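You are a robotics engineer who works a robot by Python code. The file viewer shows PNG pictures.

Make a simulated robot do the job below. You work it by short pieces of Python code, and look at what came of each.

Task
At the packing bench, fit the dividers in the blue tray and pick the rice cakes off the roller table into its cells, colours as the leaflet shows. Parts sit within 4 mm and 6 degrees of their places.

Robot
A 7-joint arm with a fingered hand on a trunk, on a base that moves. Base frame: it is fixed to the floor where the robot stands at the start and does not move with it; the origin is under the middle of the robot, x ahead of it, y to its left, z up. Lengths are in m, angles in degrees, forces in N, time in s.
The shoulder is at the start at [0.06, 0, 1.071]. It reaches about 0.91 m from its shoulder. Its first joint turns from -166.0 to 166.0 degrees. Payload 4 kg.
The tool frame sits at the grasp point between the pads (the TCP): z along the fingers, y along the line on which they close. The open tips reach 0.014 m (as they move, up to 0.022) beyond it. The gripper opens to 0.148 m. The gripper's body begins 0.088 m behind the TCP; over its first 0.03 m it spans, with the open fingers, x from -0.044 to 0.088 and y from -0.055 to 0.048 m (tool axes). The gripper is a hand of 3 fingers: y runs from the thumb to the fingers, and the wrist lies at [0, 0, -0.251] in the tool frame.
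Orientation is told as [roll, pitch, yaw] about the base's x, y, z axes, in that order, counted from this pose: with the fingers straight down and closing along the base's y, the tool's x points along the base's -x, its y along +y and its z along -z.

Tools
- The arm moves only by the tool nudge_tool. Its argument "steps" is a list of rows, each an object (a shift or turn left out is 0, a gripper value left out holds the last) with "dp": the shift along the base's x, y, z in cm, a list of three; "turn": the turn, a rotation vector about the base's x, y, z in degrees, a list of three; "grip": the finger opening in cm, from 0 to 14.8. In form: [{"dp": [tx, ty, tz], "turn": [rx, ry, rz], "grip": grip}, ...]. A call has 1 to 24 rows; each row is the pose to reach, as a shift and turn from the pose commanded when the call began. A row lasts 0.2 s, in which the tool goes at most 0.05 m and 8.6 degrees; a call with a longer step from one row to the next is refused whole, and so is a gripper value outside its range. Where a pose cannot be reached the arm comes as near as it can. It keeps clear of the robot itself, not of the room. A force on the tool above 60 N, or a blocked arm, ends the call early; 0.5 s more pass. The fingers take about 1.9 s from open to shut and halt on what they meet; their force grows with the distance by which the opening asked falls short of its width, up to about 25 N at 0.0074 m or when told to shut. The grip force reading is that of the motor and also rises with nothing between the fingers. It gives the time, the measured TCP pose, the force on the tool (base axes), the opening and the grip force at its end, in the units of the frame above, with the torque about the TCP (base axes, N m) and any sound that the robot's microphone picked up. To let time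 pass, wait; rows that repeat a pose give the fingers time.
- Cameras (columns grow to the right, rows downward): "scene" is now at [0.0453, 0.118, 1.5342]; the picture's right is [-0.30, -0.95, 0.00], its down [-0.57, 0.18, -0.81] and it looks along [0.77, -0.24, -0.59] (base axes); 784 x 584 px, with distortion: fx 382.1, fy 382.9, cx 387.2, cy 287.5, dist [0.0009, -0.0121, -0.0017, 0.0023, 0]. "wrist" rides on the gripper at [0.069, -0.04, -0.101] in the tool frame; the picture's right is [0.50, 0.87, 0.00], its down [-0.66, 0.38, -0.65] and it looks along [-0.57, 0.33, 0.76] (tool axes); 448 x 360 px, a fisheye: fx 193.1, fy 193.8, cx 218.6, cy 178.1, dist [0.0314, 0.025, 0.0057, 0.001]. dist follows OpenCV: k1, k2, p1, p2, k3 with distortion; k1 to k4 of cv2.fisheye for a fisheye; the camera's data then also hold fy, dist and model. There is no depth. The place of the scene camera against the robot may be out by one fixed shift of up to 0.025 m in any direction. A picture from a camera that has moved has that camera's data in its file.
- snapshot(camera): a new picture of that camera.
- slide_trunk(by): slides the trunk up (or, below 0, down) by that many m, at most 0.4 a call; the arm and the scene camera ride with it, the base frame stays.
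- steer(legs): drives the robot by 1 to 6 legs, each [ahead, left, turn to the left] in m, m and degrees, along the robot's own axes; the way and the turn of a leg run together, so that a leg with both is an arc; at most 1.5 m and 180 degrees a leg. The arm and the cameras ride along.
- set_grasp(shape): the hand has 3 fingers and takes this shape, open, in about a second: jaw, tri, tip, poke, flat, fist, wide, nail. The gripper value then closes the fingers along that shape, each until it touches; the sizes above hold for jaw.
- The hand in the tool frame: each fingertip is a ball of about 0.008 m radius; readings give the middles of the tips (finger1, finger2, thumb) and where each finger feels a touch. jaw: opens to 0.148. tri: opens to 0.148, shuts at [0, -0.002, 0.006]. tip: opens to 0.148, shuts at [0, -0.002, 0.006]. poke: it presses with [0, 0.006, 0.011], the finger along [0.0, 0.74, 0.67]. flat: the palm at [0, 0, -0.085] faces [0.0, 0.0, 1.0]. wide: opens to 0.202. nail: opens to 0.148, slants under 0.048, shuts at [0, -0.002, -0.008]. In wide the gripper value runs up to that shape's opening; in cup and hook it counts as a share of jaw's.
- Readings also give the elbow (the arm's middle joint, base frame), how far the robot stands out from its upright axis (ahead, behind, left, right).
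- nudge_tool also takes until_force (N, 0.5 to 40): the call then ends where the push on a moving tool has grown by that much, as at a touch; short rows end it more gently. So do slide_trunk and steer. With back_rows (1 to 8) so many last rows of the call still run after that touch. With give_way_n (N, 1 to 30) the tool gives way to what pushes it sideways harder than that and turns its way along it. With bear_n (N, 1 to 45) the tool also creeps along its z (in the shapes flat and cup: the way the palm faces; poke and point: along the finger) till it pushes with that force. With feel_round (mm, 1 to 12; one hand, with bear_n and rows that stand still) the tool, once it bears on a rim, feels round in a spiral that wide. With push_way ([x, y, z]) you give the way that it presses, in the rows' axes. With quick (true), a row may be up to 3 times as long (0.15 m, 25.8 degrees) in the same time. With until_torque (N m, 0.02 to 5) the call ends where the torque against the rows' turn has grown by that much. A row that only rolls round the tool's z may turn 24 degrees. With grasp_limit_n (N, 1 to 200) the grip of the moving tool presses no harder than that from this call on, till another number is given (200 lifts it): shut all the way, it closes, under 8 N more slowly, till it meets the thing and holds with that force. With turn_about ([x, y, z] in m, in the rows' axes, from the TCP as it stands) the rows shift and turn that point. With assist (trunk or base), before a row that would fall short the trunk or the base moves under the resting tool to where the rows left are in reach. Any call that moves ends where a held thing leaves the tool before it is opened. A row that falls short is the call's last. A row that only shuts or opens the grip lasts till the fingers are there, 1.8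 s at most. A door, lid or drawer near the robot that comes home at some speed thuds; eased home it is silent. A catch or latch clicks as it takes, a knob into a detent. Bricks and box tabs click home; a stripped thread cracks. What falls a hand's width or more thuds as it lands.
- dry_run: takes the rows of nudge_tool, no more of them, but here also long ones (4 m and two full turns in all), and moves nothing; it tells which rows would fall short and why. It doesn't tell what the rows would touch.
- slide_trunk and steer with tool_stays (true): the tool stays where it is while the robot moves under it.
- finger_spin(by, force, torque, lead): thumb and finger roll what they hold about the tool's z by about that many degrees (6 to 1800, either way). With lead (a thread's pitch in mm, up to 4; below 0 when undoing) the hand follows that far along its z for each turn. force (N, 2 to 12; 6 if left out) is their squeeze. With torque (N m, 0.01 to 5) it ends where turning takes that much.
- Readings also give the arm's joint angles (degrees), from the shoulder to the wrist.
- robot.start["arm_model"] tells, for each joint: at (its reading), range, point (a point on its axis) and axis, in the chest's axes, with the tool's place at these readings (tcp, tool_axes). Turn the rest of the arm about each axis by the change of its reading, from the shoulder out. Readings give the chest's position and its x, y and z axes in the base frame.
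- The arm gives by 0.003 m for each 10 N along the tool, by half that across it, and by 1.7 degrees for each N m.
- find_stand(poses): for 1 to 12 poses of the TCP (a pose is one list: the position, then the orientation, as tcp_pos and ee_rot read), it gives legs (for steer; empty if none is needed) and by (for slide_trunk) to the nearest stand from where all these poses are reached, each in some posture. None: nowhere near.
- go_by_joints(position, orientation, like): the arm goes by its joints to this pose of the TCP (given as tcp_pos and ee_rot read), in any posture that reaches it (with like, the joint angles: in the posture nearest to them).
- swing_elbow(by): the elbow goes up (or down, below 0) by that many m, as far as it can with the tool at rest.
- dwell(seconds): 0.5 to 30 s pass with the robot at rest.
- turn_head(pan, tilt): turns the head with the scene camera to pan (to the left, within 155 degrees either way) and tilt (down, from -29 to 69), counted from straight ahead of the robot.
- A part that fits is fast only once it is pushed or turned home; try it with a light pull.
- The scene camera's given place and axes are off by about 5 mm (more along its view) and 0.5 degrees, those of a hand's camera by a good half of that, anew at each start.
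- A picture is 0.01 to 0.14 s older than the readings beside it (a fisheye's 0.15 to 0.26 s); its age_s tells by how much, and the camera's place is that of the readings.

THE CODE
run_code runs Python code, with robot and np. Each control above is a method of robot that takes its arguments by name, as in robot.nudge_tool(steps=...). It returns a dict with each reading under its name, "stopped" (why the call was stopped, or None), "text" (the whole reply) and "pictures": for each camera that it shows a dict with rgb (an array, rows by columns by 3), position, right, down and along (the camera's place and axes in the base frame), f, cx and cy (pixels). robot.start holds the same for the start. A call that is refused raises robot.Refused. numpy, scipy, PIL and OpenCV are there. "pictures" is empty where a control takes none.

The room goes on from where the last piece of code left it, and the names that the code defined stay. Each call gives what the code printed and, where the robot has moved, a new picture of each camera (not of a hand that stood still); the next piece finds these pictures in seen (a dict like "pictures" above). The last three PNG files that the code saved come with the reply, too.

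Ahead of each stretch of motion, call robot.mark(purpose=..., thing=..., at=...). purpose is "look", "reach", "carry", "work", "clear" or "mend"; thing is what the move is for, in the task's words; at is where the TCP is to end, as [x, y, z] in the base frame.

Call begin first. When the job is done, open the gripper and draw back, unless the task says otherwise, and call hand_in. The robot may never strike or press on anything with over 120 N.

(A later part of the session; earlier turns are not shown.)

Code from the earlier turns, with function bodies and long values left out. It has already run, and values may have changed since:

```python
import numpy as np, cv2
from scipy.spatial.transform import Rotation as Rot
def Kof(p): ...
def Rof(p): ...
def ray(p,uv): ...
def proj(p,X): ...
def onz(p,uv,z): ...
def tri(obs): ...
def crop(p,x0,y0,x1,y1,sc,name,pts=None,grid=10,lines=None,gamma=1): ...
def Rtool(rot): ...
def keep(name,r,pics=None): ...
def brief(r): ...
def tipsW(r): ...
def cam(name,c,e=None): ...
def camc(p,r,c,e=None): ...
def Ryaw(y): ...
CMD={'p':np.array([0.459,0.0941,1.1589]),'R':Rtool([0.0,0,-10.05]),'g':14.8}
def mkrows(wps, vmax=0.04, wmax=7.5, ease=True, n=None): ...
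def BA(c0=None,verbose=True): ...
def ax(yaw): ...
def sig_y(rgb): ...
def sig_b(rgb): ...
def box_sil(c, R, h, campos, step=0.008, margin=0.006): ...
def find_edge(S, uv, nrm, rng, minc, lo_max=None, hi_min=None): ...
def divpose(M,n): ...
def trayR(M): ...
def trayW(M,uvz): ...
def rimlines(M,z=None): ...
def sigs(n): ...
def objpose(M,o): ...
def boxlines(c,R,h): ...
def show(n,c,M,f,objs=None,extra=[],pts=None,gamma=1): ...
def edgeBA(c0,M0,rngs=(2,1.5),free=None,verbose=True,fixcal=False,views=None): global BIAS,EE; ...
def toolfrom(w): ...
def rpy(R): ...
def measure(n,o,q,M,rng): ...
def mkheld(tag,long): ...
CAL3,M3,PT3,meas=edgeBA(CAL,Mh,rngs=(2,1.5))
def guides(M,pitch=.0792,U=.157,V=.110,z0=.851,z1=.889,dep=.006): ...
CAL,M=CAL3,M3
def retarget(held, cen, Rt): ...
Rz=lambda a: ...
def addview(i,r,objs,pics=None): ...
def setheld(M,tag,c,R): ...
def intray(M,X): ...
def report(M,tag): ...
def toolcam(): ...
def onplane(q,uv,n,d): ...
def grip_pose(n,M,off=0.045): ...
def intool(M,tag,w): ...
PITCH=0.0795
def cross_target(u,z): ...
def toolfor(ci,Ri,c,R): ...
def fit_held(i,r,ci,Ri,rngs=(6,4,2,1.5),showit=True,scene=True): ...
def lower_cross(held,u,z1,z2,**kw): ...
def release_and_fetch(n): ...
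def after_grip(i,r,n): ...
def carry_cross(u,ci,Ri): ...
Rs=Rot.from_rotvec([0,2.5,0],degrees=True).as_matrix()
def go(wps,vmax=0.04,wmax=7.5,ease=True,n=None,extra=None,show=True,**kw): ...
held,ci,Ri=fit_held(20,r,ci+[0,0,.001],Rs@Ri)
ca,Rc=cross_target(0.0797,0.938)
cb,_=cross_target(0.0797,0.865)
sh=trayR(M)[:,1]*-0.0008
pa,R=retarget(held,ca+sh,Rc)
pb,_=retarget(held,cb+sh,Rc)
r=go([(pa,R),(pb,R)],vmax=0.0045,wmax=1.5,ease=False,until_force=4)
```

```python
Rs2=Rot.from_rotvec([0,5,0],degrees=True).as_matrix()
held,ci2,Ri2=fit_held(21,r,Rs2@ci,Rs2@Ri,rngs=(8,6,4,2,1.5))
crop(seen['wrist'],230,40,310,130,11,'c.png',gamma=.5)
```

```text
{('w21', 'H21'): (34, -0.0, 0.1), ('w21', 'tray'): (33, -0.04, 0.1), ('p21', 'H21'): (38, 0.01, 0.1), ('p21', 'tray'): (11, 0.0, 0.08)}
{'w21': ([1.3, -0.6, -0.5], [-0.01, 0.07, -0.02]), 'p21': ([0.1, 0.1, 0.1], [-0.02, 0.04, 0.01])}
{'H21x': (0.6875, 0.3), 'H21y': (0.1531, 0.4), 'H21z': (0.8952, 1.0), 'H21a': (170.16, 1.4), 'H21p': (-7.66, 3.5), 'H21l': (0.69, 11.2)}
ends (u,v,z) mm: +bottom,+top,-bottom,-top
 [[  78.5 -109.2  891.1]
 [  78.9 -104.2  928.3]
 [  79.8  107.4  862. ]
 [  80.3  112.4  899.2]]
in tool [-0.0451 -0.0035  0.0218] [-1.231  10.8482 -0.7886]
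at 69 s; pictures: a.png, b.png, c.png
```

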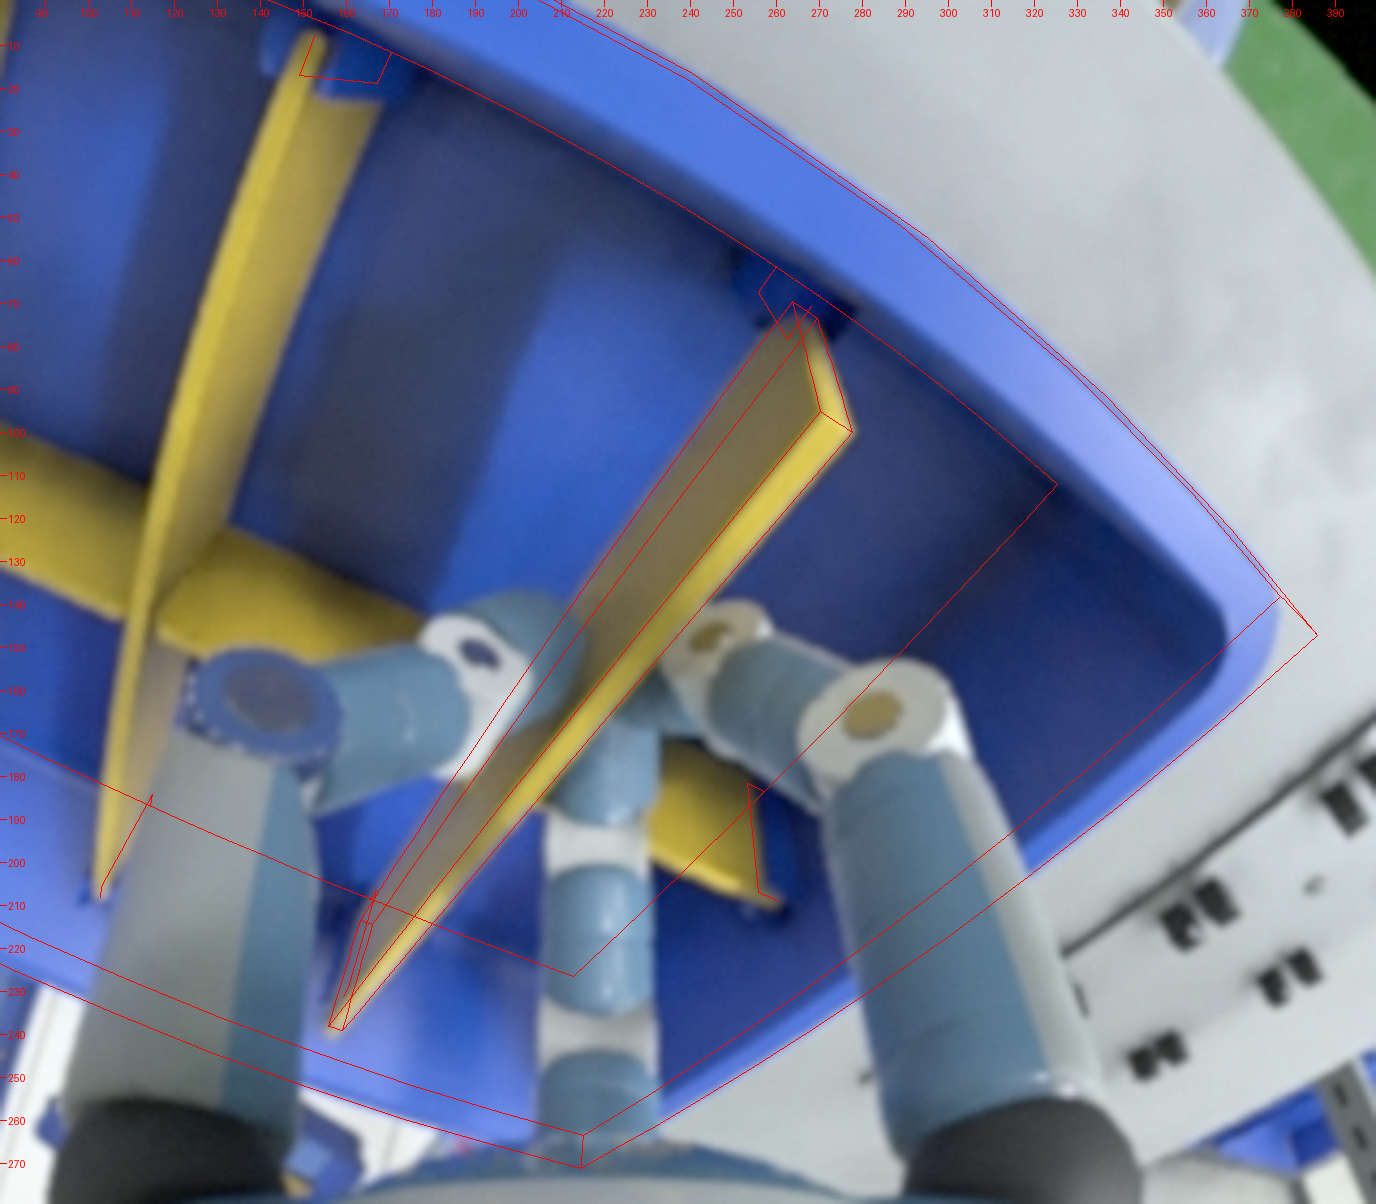

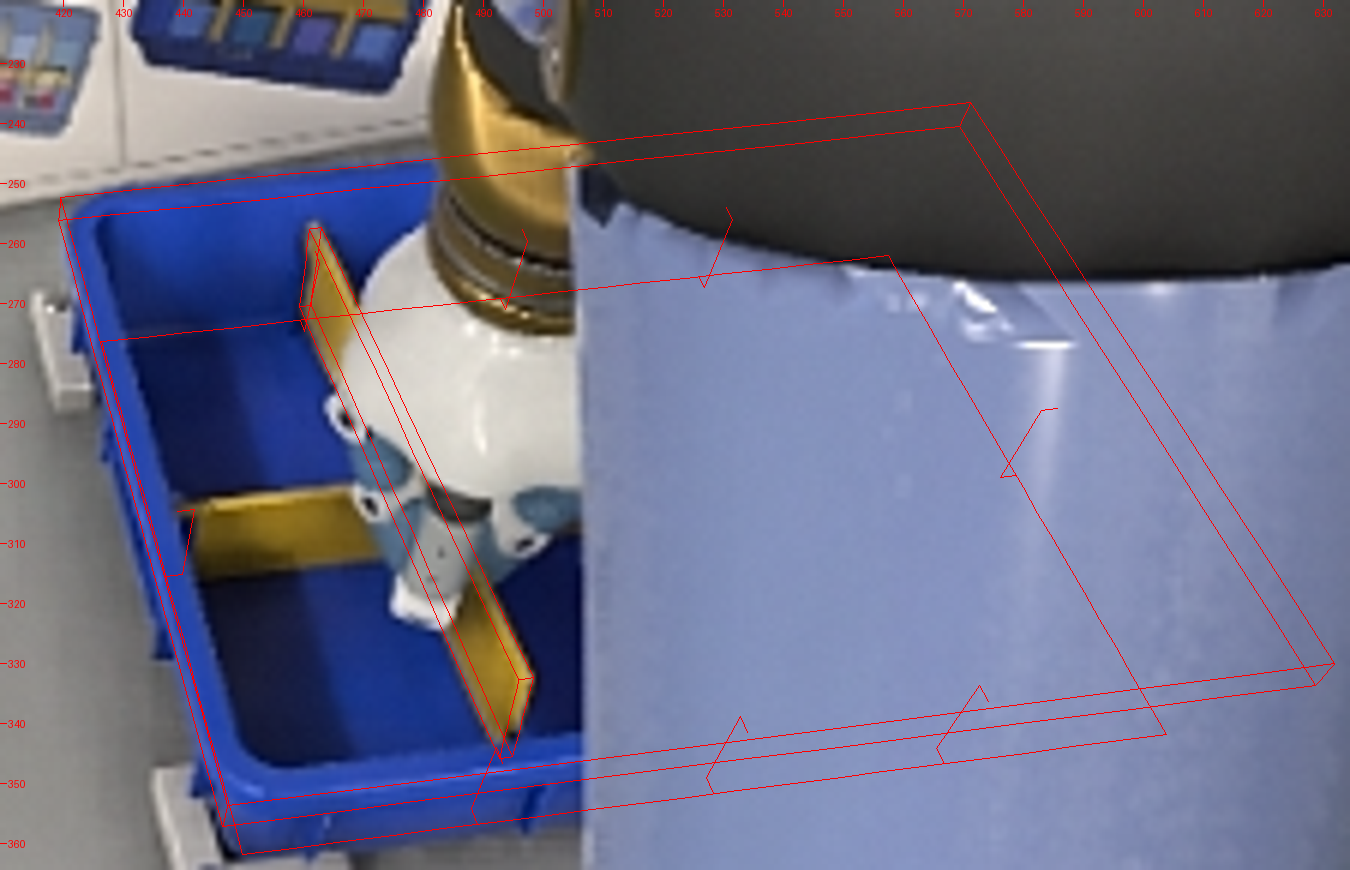

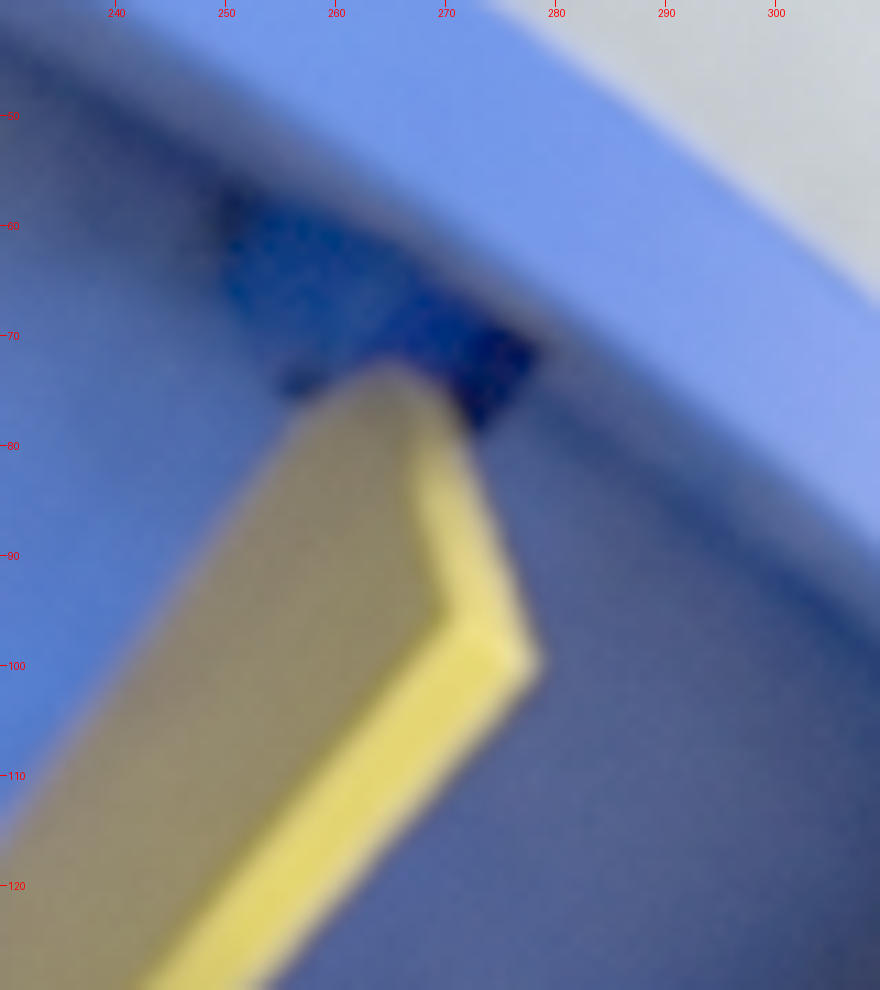

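```python
hk=mkheld('H21',False); Mh=dict(M); setheld(Mh,'H21',held[0],held[1])
_,Mh,_,ms=edgeBA(CAL,Mh,rngs=(2,1.5),free=hk+['tx','ty'],fixcal=True,views=['w21','p21']); report(Mh,'H21')
held=objpose(Mh,'H21'); M.update(tx=Mh['tx'],ty=Mh['ty'])
robot.mark(purpose='mend',thing='cross divider',at=[0.638,0.166,0.926])
pa,R=retarget(held,*cross_target(0.0796,0.9125)); print(CMD['p'],pa,rpy(R))
r=go([(pa,R)],vmax=0.004,wmax=1.8,extra=[{},{}],until_force=6)
```

```text
{('w21', 'H21'): (34, -0.01, 0.1), ('w21', 'tray'): (33, -0.04, 0.11), ('p21', 'H21'): (38, 0.01, 0.12), ('p21', 'tray'): (12, -0.05, 0.13)}
{'w21': ([0.1, -0.1, -0.3], [-0.03, 0.03, -0.02]), 'p21': ([-0.1, 0.1, -0.1], [0.03, 0.03, 0.01])}
{'H21x': (0.6862, 0.6), 'H21y': (0.1536, 0.5), 'H21z': (0.8953, 1.0), 'H21a': (170.17, 1.4), 'H21p': (-7.67, 3.5), 'H21l': (0.73, 11.0), 'tx': (0.6706, 0.5), 'ty': (0.076, 0.7)}
ends (u,v,z) mm: +bottom,+top,-bottom,-top
 [[  78.2 -109.2  891.3]
 [  78.7 -104.2  928.5]
 [  79.6  107.4  862.1]
 [  80.1  112.4  899.3]]
[0.6405 0.1652 0.9142] [0.637  0.1664 0.925 ] [ -0.9463 -10.9119 -10.9908]
{'time_s': 70.7, 'tcp_pos': [0.636, 0.1664, 0.9255], 'ee_rot': [-0.9, -10.5, -10.8], 'force': [0.4, -1.1, -0.6], 'torque': [0.05, 0.02, 0.01], 'width': 0.0059, 'grip_force': 19.8, 'fingertips': [[0.0049, 0.0047, 0.0046], [-0.0051, 0.0031, 0.0037], [-0.0004, -0.0103, 0.0049]], 'touch': [None, None, [-0.0003, -0.006, 0.005]], 'joint angles': [-9.8, 14.5, -26.9, 126.0, 16.0, 31.6, -118.0], 'stopped': None}
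[]
cmd [0.637  0.1664 0.925 ] err mm [-1.   0.   0.5]
at 71 s; pictures: scene, wrist
```

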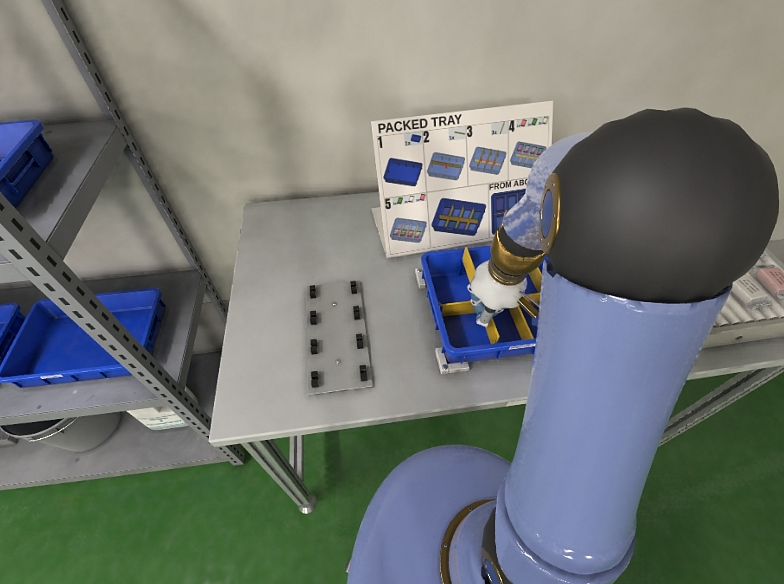

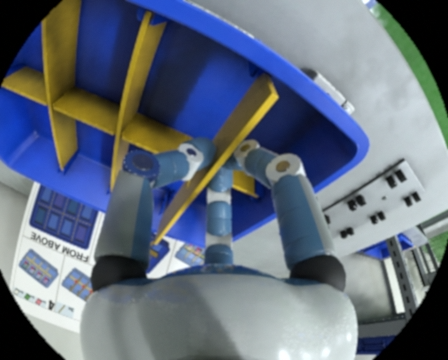

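```python
held,ci,Ri=fit_held(22,r,ci2,Ri2,rngs=(4,2,1.5))
q=cam('w22',CAL,EE['w22'])
L=[trayW(M,[[u,-.112,.891],[u,-.103,.891]]) for u in(.0795-.005,.0795,.0795+.005)]
crop(q,230,45,310,125,12,'c.png',gamma=.5,lines=[proj(q,l) for l in L])
```

```text
{('w22', 'H22'): (35, -0.02, 0.09), ('w22', 'tray'): (22, 0.02, 0.11), ('p22', 'H22'): (45, -0.04, 0.07), ('p22', 'tray'): (10, -0.08, 0.09)}
{'w22': ([-0.4, 0.5, 0.0], [-0.02, -0.04, -0.01]), 'p22': ([0.0, 0.1, -0.1], [0.03, 0.03, 0.0])}
{'H22x': (0.6835, 0.6), 'H22y': (0.1548, 0.5), 'H22z': (0.9136, 1.1), 'H22a': (169.62, 1.4), 'H22p': (1.98, 3.5), 'H22l': (-0.38, 9.9)}
ends (u,v,z) mm: +bottom,+top,-bottom,-top
 [[  80.3 -109.8  891.1]
 [  80.1 -111.1  928.6]
 [  79.7  108.7  898.6]
 [  79.4  107.4  936.2]]
in tool [-0.0436 -0.0031  0.0189] [-1.2028  8.4168 -0.4214]
at 71 s; pictures: a.png, b.png, c.png
```

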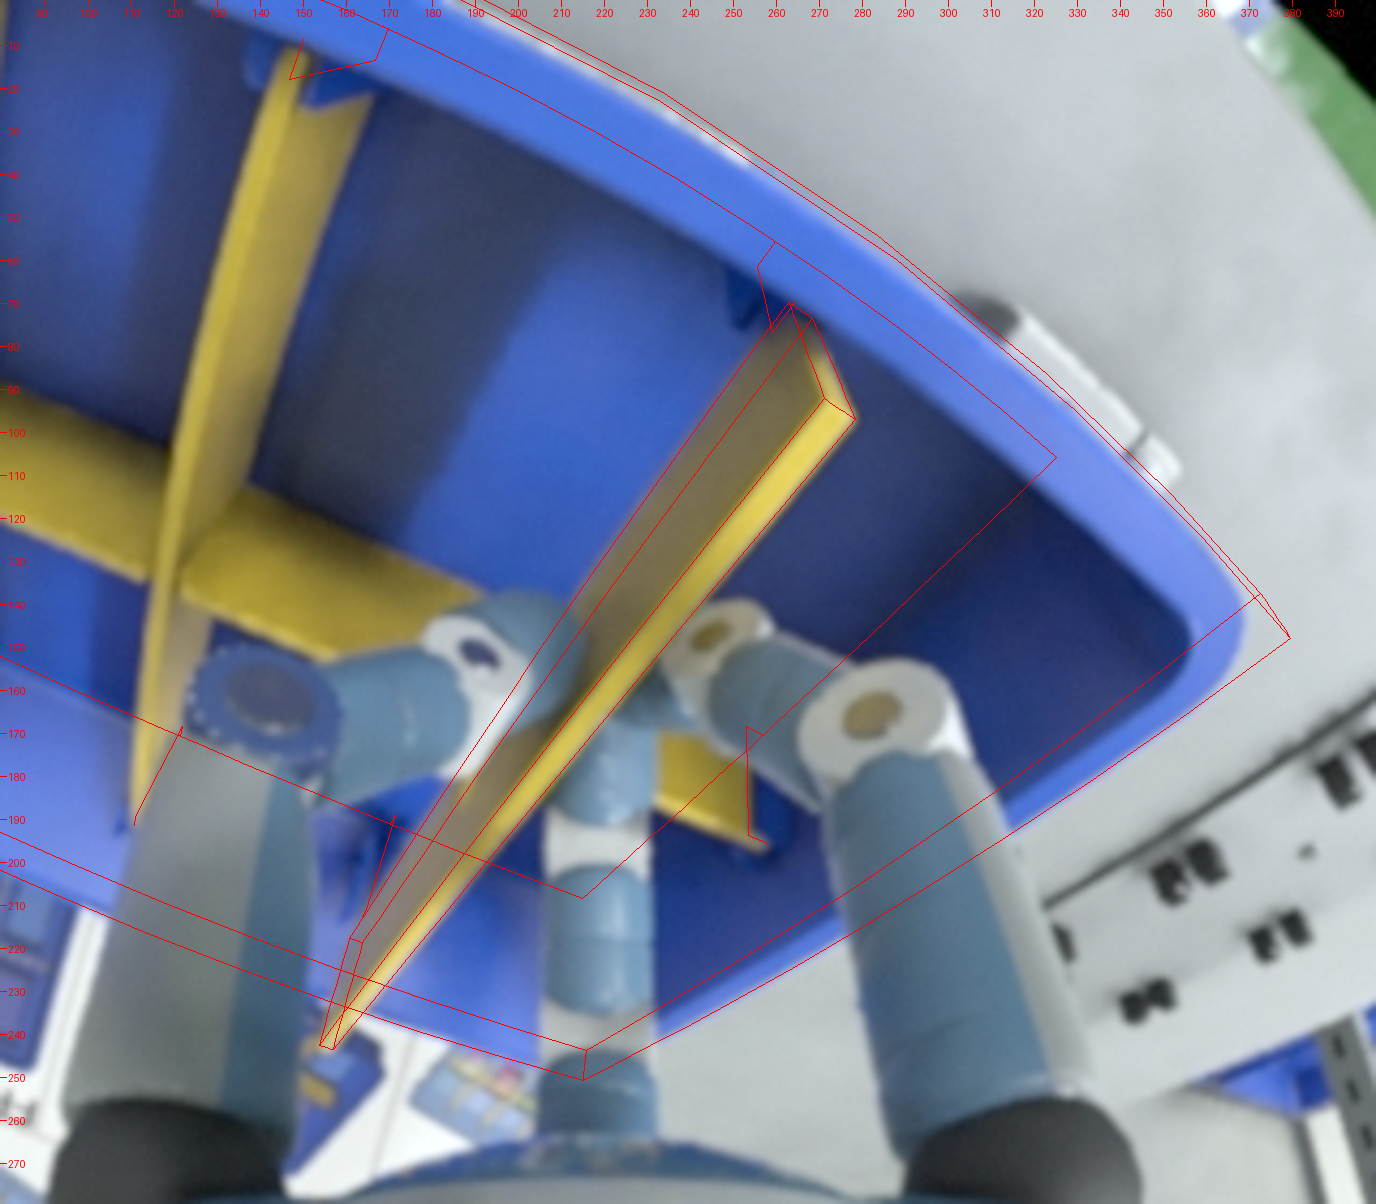

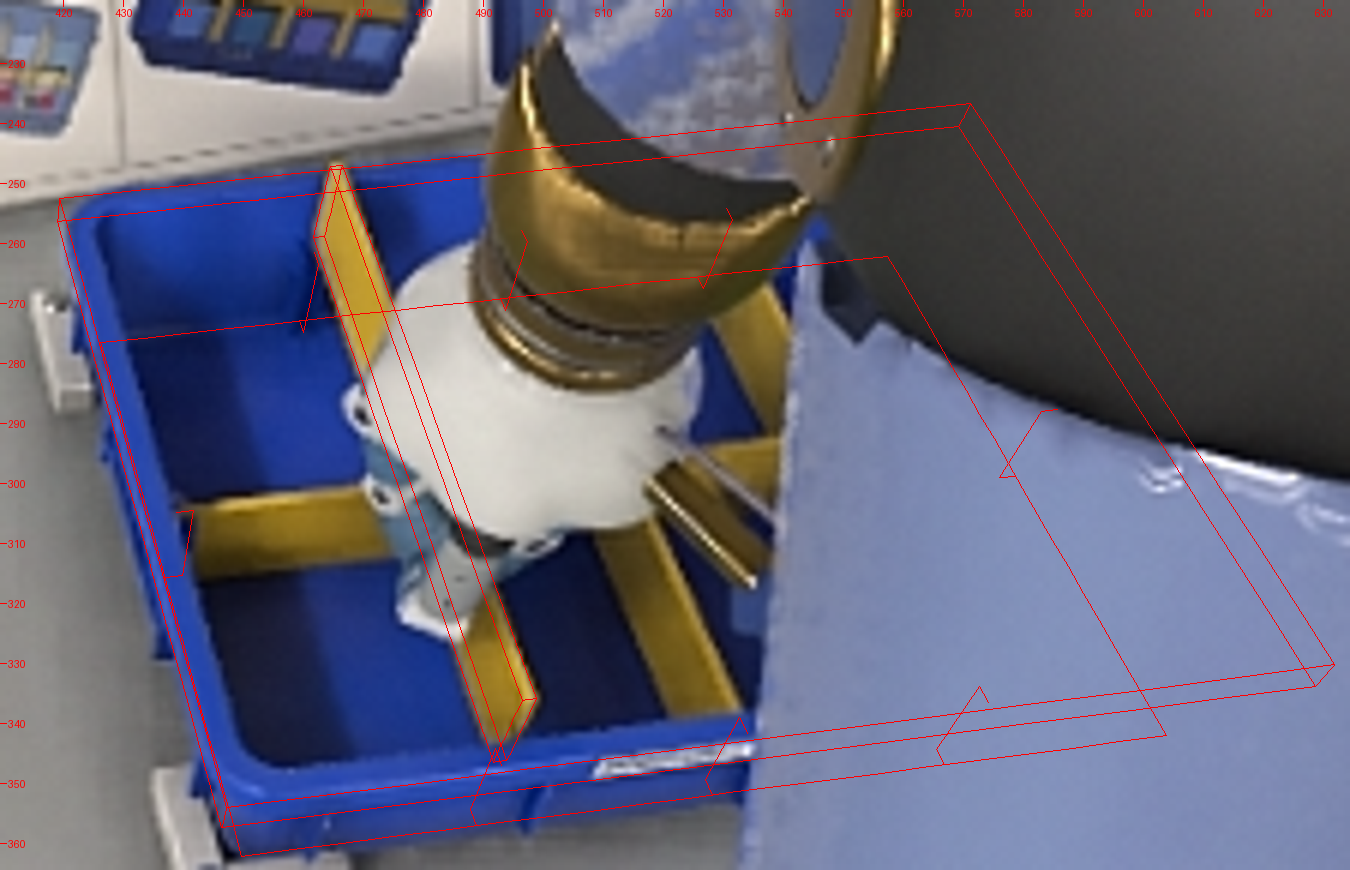

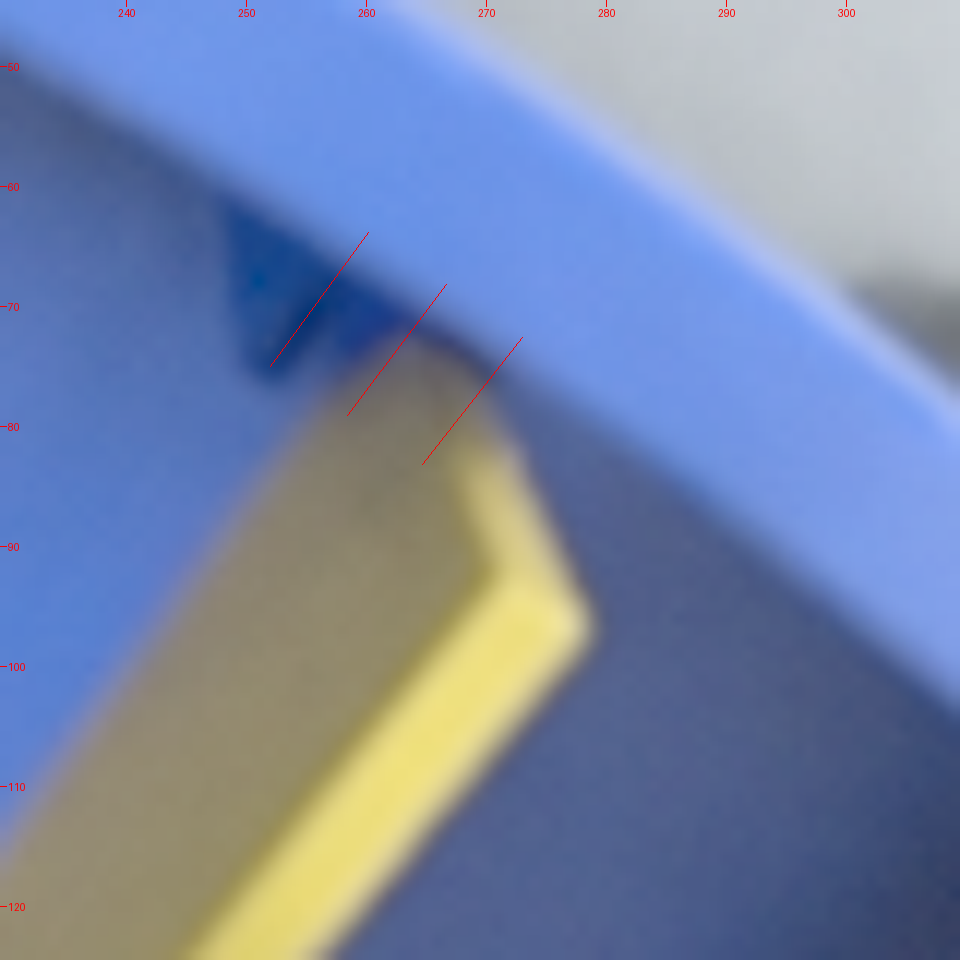

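```python
robot.mark(purpose='carry',thing='cross divider',at=[0.637,0.166,0.883])
ca,Rc=cross_target(0.0799,0.905); cb,_=cross_target(0.0799,0.895)
Rhalf=Rc@Rot.from_euler('y',1.4,degrees=True).as_matrix()
pa,Ra=retarget(held,ca+trayR(M)[:,1]*-0.0004,Rhalf); pb,Rb=retarget(held,cb,Rc)
r=go([(pa,Ra),(pb,Rb)],vmax=0.003,wmax=0.6,ease=False,extra=[{},{}],until_force=3)
```

```text
{'time_s': 72.5, 'tcp_pos': [0.6383, 0.1662, 0.9089], 'ee_rot': [-1.3, -9.1, -10.8], 'force': [-0.6, -0.1, -0.4], 'torque': [0.02, 0.03, 0.01], 'width': 0.0059, 'grip_force': 20.1, 'fingertips': [[0.0049, 0.0047, 0.0046], [-0.0051, 0.0031, 0.0037], [-0.0004, -0.0103, 0.0049]], 'touch': [None, None, [0.0004, -0.0062, 0.0051]], 'joint angles': [-9.0, 17.6, -25.9, 125.3, 17.1, 30.7, -118.6], 'stopped': None}
[]
cmd [0.6386 0.1661 0.908 ] err mm [-0.3  0.1  0.9]
at 73 s; pictures: scene, wrist
```

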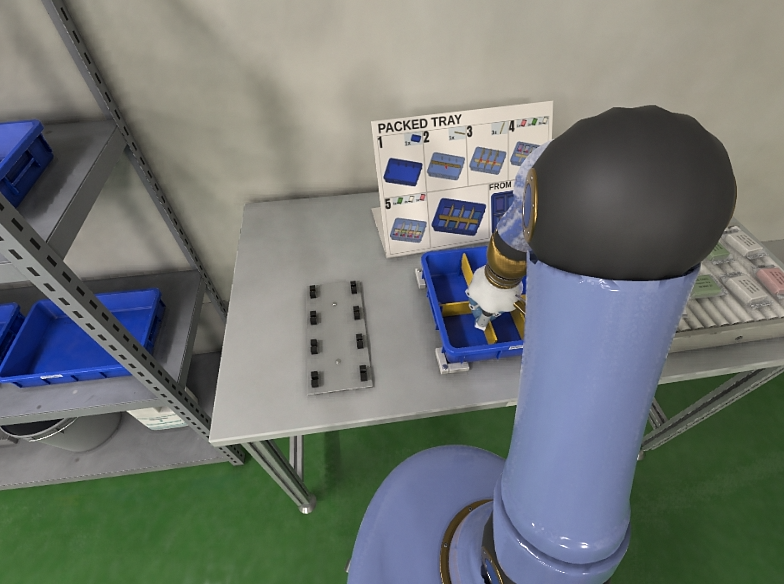

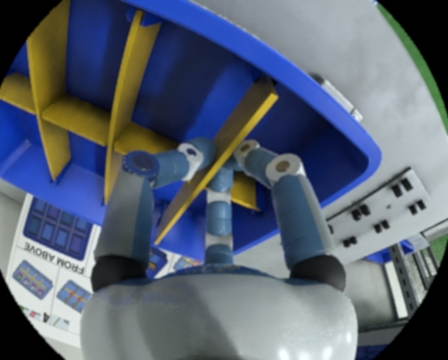

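```python
held,ci,Ri=fit_held(23,r,ci,Ri,rngs=(5,3,2,1.5))
```

```text
{('w23', 'H23'): (35, 0.05, 0.1), ('w23', 'tray'): (32, -0.01, 0.13), ('p23', 'H23'): (38, -0.04, 0.09), ('p23', 'tray'): (12, -0.05, 0.08)}
{'w23': ([-0.4, 0.5, 0.2], [-0.02, -0.01, -0.04]), 'p23': ([-0.1, 0.1, -0.1], [0.03, 0.02, 0.0])}
{'H23x': (0.6852, 1.5), 'H23y': (0.1539, 0.5), 'H23z': (0.8954, 1.1), 'H23a': (169.77, 1.5), 'H23p': (0.39, 3.8), 'H23l': (-0.13, 11.0)}
ends (u,v,z) mm: +bottom,+top,-bottom,-top
 [[  79.4 -108.6  875.8]
 [  79.3 -108.8  913.4]
 [  79.3  110.   877.3]
 [  79.2  109.7  914.9]]
in tool [-0.0449 -0.0028  0.0197] [-1.3244  8.6725 -0.6485]
at 73 s; pictures: a.png, b.png
```

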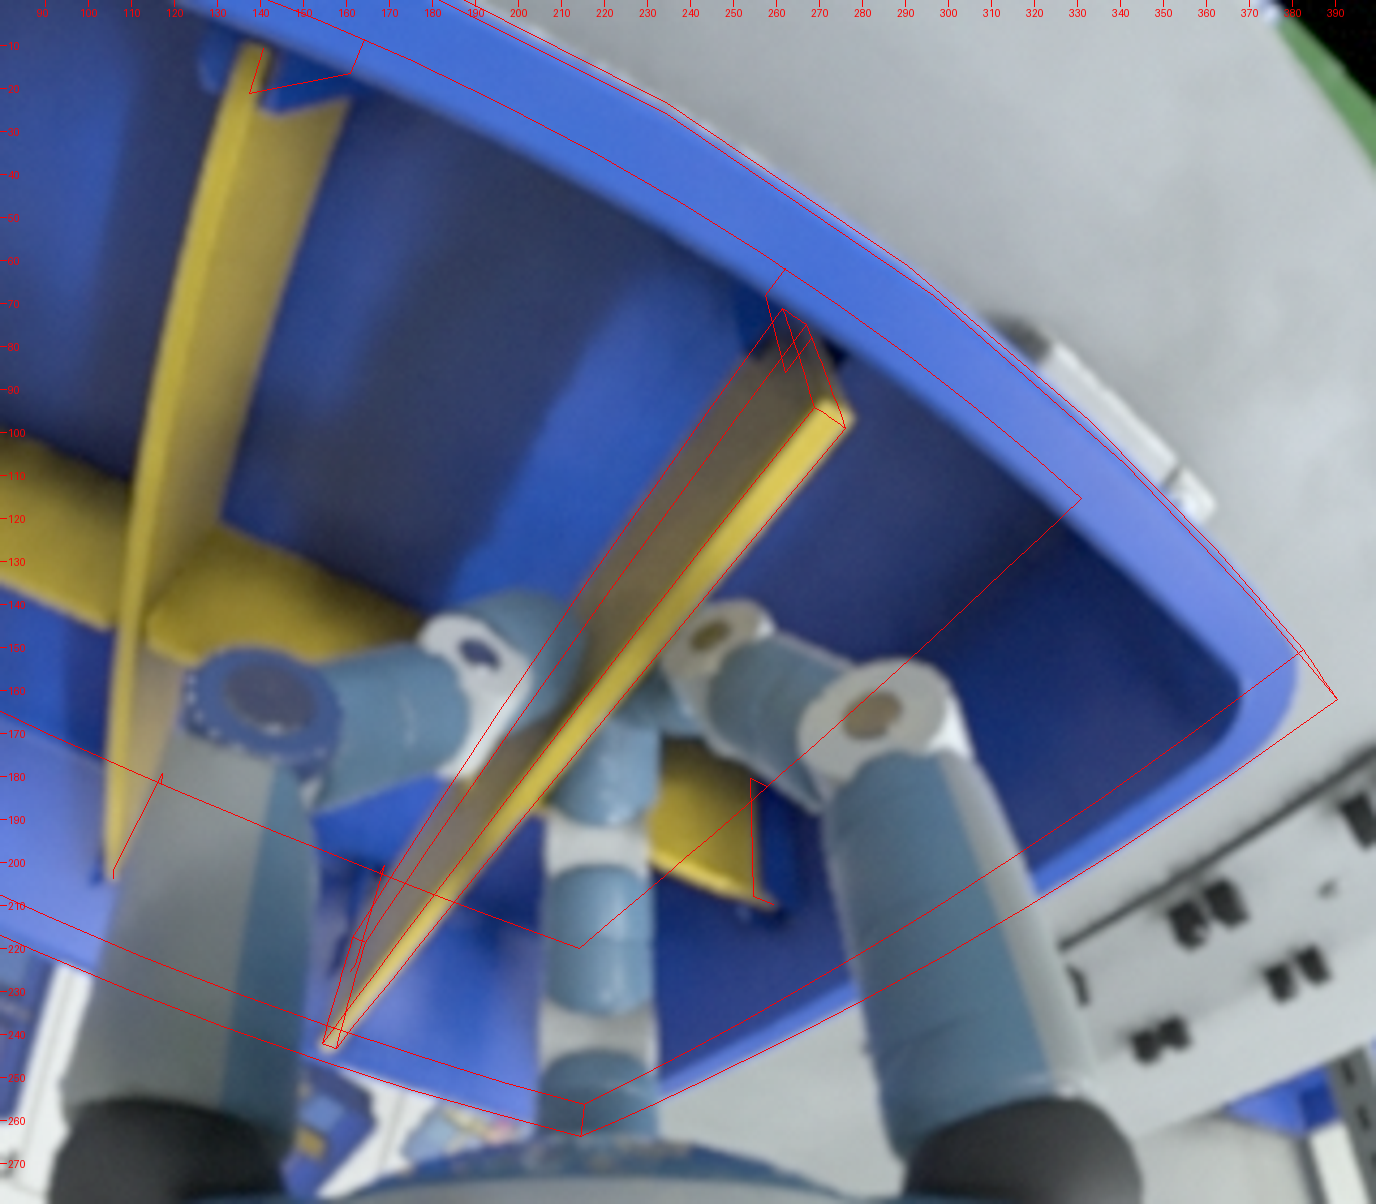

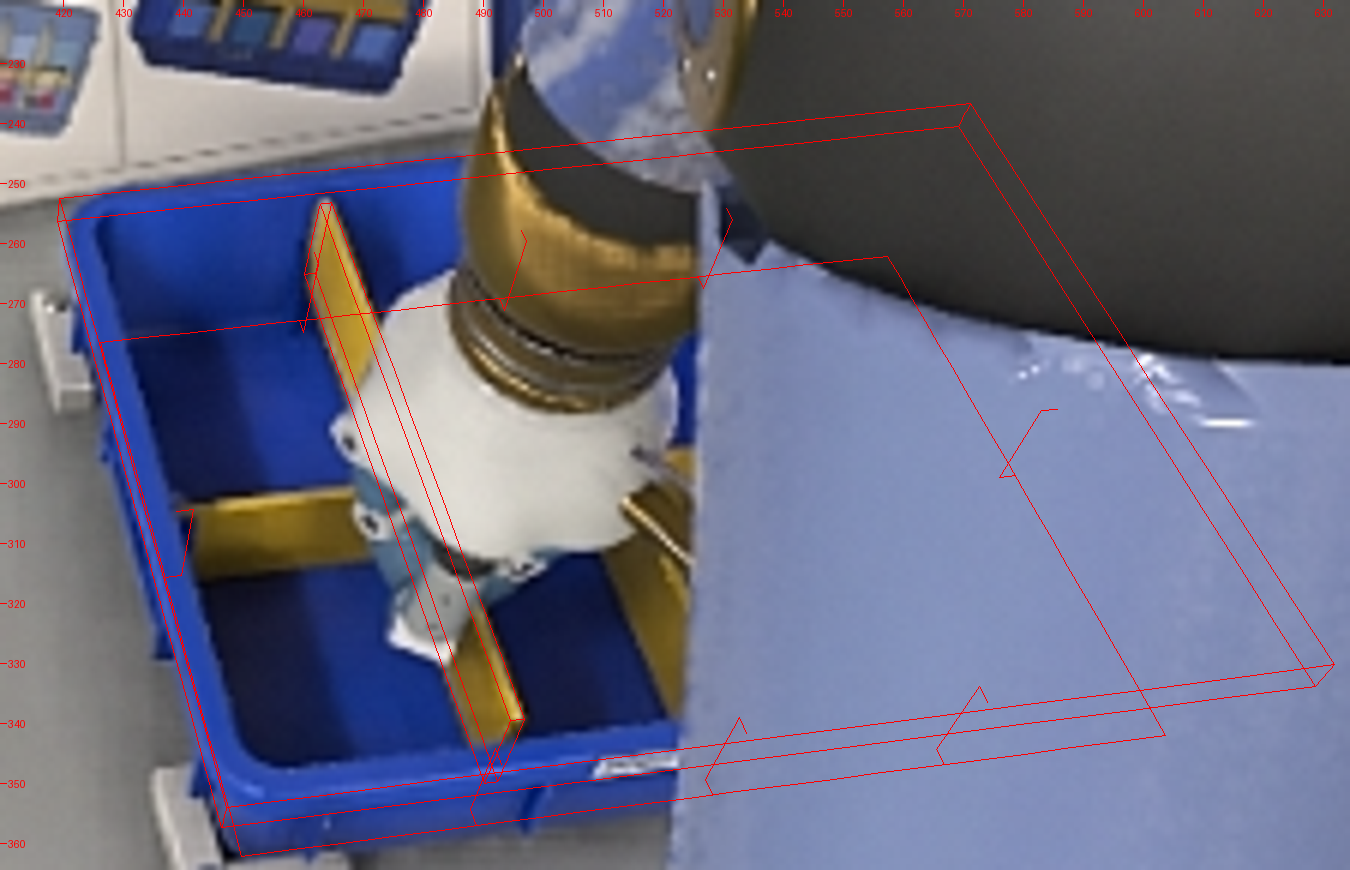

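```python
p=CMD['p'].copy()
r=go([(p+[0.0003,0,-0.030],CMD['R'])],vmax=0.0045,ease=False,until_force=4)
```

```text
{'time_s': 74.6, 'tcp_pos': [0.639, 0.1661, 0.8814], 'ee_rot': [-1.2, -8.7, -10.8], 'force': [-1.0, -0.1, 2.2], 'torque': [0.01, 0.02, 0.03], 'width': 0.0059, 'grip_force': 20.2, 'fingertips': [[0.0049, 0.0047, 0.0046], [-0.0051, 0.0031, 0.0037], [-0.0004, -0.0103, 0.0049]], 'touch': [None, None, [-0.0001, -0.0063, 0.0053]], 'joint angles': [-6.2, 21.3, -23.0, 125.9, 20.2, 27.1, -121.4], 'stopped': "stopped in row 7: the force on the tool changed by as much as was asked; the commanded pose now lies on the row's line, as far along as the tool got"}
[]
cmd [0.6388 0.1661 0.8814] err mm [0.2 0.  0. ]
at 75 s; pictures: scene, wrist
```

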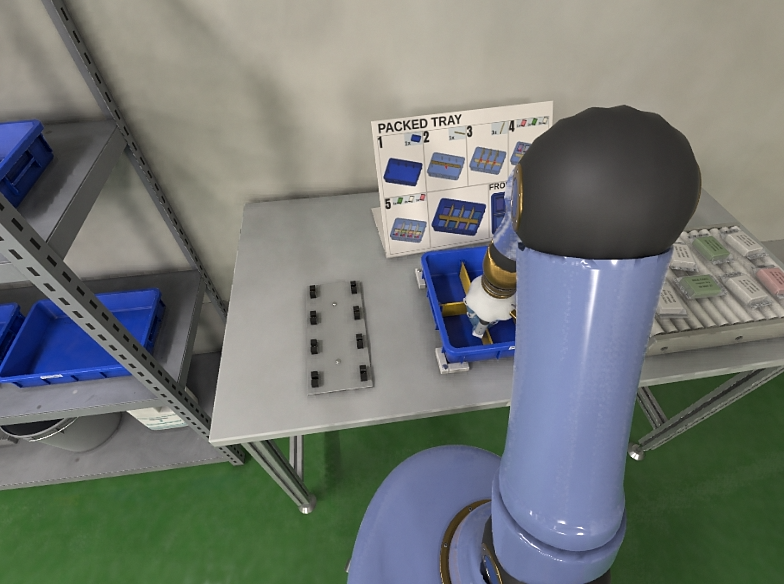

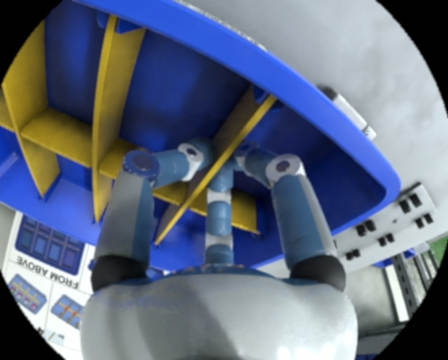

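```python
q=dict(cam('p3',CAL)); sh=np.array([-0.1756,-0.9845,0])*0.395; q['position']=q['position']+sh
print(proj(q,np.r_[trayW(M,[[.175,.127,.915],[.175,-.127,.915]]),[PT3['pink2'],[0.63,-0.47,.92]]]))
robot.mark(purpose='clear',thing='cross divider',at=[0.64,0.166,1.02])
r=robot.nudge_tool(steps=[{'grip':2.8}]); CMD['g']=2.8; print('open',r['width'],r['force'],r.get('touch'))
c0=CMD['p'].copy()
r=go([(c0+[0,0,0.045],CMD['R']),(c0+[-0.005,-0.01,0.14],-10.2,9)],vmax=0.04)
robot.mark(purpose='reach',thing='pink rice cake',at=[0.674,-0.204,0.923])
r=robot.steer(legs=[[0,-0.395,0]]); print(r['text'])
```

```text
[[232.8052 271.4355]
 [215.7793 383.7973]
 [597.6317 300.9293]
 [575.9261 258.363 ]]
open 0.0268 [-1.1, 0.1, 0.2] None
{'time_s': 77.5, 'tcp_pos': [0.6347, 0.157, 1.0222], 'ee_rot': [0.0, 0.1, -10.1], 'force': [-1.0, 0.7, 0.2], 'torque': [0.02, 0.01, 0.02], 'width': 0.0796, 'grip_force': 0.0, 'fingertips': [[0.0418, 0.024, 0.0074], [-0.0411, 0.024, 0.0061], [0.0002, -0.0478, 0.006]], 'joint angles': [-9.9, 11.7, -28.3, 108.3, 6.3, 61.5, -110.9], 'stopped': None}
[]
cmd [0.6338 0.1561 1.0214] err mm [0.9 0.9 0.8]
time_s: 80.4
tcp_pos: [0.5641, -0.2306, 1.0221]
ee_rot: [0.0, 0.0, -10.3]
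force: [0.4, 0.8, -0.2]
torque: [-0.01, 0.01, 0.01]
width: 0.0893
grip_force: 0.0
shape: jaw
fingertips: [[0.0448, 0.0256, 0.0056], [-0.0458, 0.0261, 0.0058], [0.0, -0.052, 0.0057]]
joint angles: [-9.9, 11.7, -28.3, 108.3, 6.3, 61.5, -111.0]
elbow: [0.303, -0.0796, 1.3941]
trunk travel left (down, up): [-0.507, 0.083]
robot x, y, heading: [0.1421, -0.0514, -10.4]
stands out: [0.518, 0.348, 0.327, 0.315]
chest position: [0.1453, -0.0483, 1.0721]
chest axes: [[0.9836, -0.1802, 0.0], [0.1802, 0.9836, -0.0006], [0.0002, 0.0006, 1.0]]
head pan, tilt: [-8.1, 49.9]
at 80 s; pictures: scene, wrist
```

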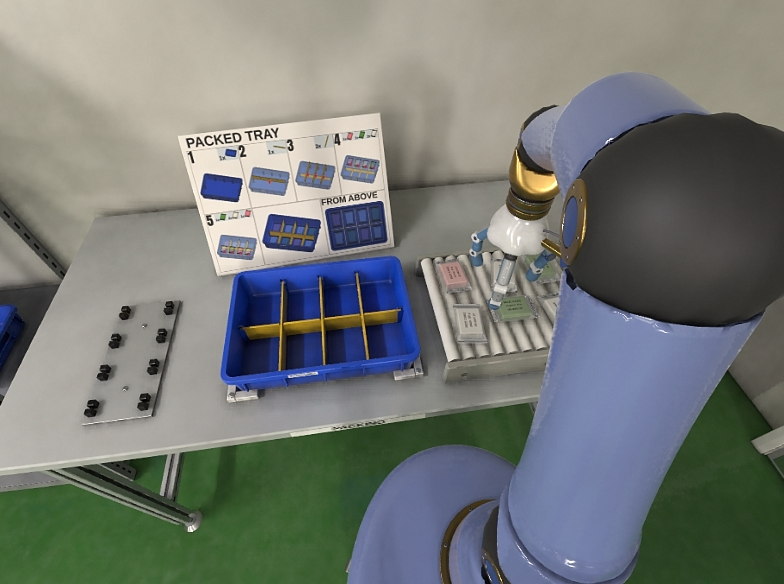

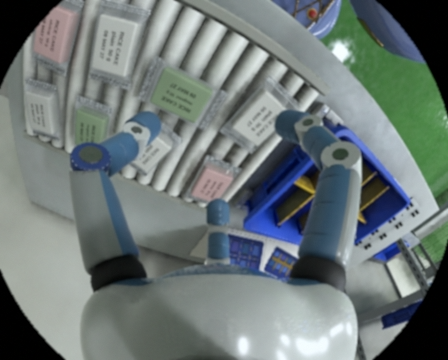

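```python
r=robot.dwell(seconds=0.5); r25=r; print({k:r[k] for k in('tcp_pos','ee_rot','robot x, y, heading','chest position')})
pics={'wrist':robot.snapshot(camera='wrist')['pictures']['wrist'],'scene':robot.snapshot(camera='scene')['pictures']['scene']}
addview(25,r,['tray'],pics); w25=pics['wrist']; p25=pics['scene']
_,Mt,_,_=edgeBA(CAL,M,rngs=(3,2,1.5),free=['tx','ty','ta'],fixcal=True,views=['p25'])
print(M['tx'],M['ty'])
def divlines(M):
    L=boxlines(np.array([M['tx'],M['ty'],.870]),Rz(M['ta']),np.array([M['LL'],M['T'],M['H']])/2)
    for u in(-PITCH,0,PITCH): L+=boxlines(*cross_target(u,.870),np.array([M['CL'],M['T'],M['H']])/2)
    return L
show('p25',CAL,Mt,(210,245,435,410,6.3,'a.png'),objs=[],pts=trayW(Mt,[[u,v,.889] for u in(-PITCH,0,PITCH) for v in(-.109,0,.109)]+[[.157,0,.889],[-.157,0,.889]]),gamma=.8)
crop(w25,10,0,300,215,5,'b.png')
crop(p25,255,165,400,265,9,'c.png',gamma=.8)
```

```text
{'tcp_pos': [0.564, -0.2311, 1.0221], 'ee_rot': [0.0, 0.0, -10.3], 'robot x, y, heading': [0.1421, -0.0512, -10.4], 'chest position': [0.1452, -0.0487, 1.0721]}
{('p25', 'tray'): (72, -0.0, 0.06)}
{'p25': ([0.0, -0.0, 0.1], [-0.01, -0.0, 0.0])}
{'tx': (0.6719, 1.1), 'ty': (0.0752, 1.0), 'ta': (79.77, 2.2)}
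0.6705748165536165 0.0759677703223173
at 81 s; pictures: scene, wrist, a.png, b.png, c.png
```

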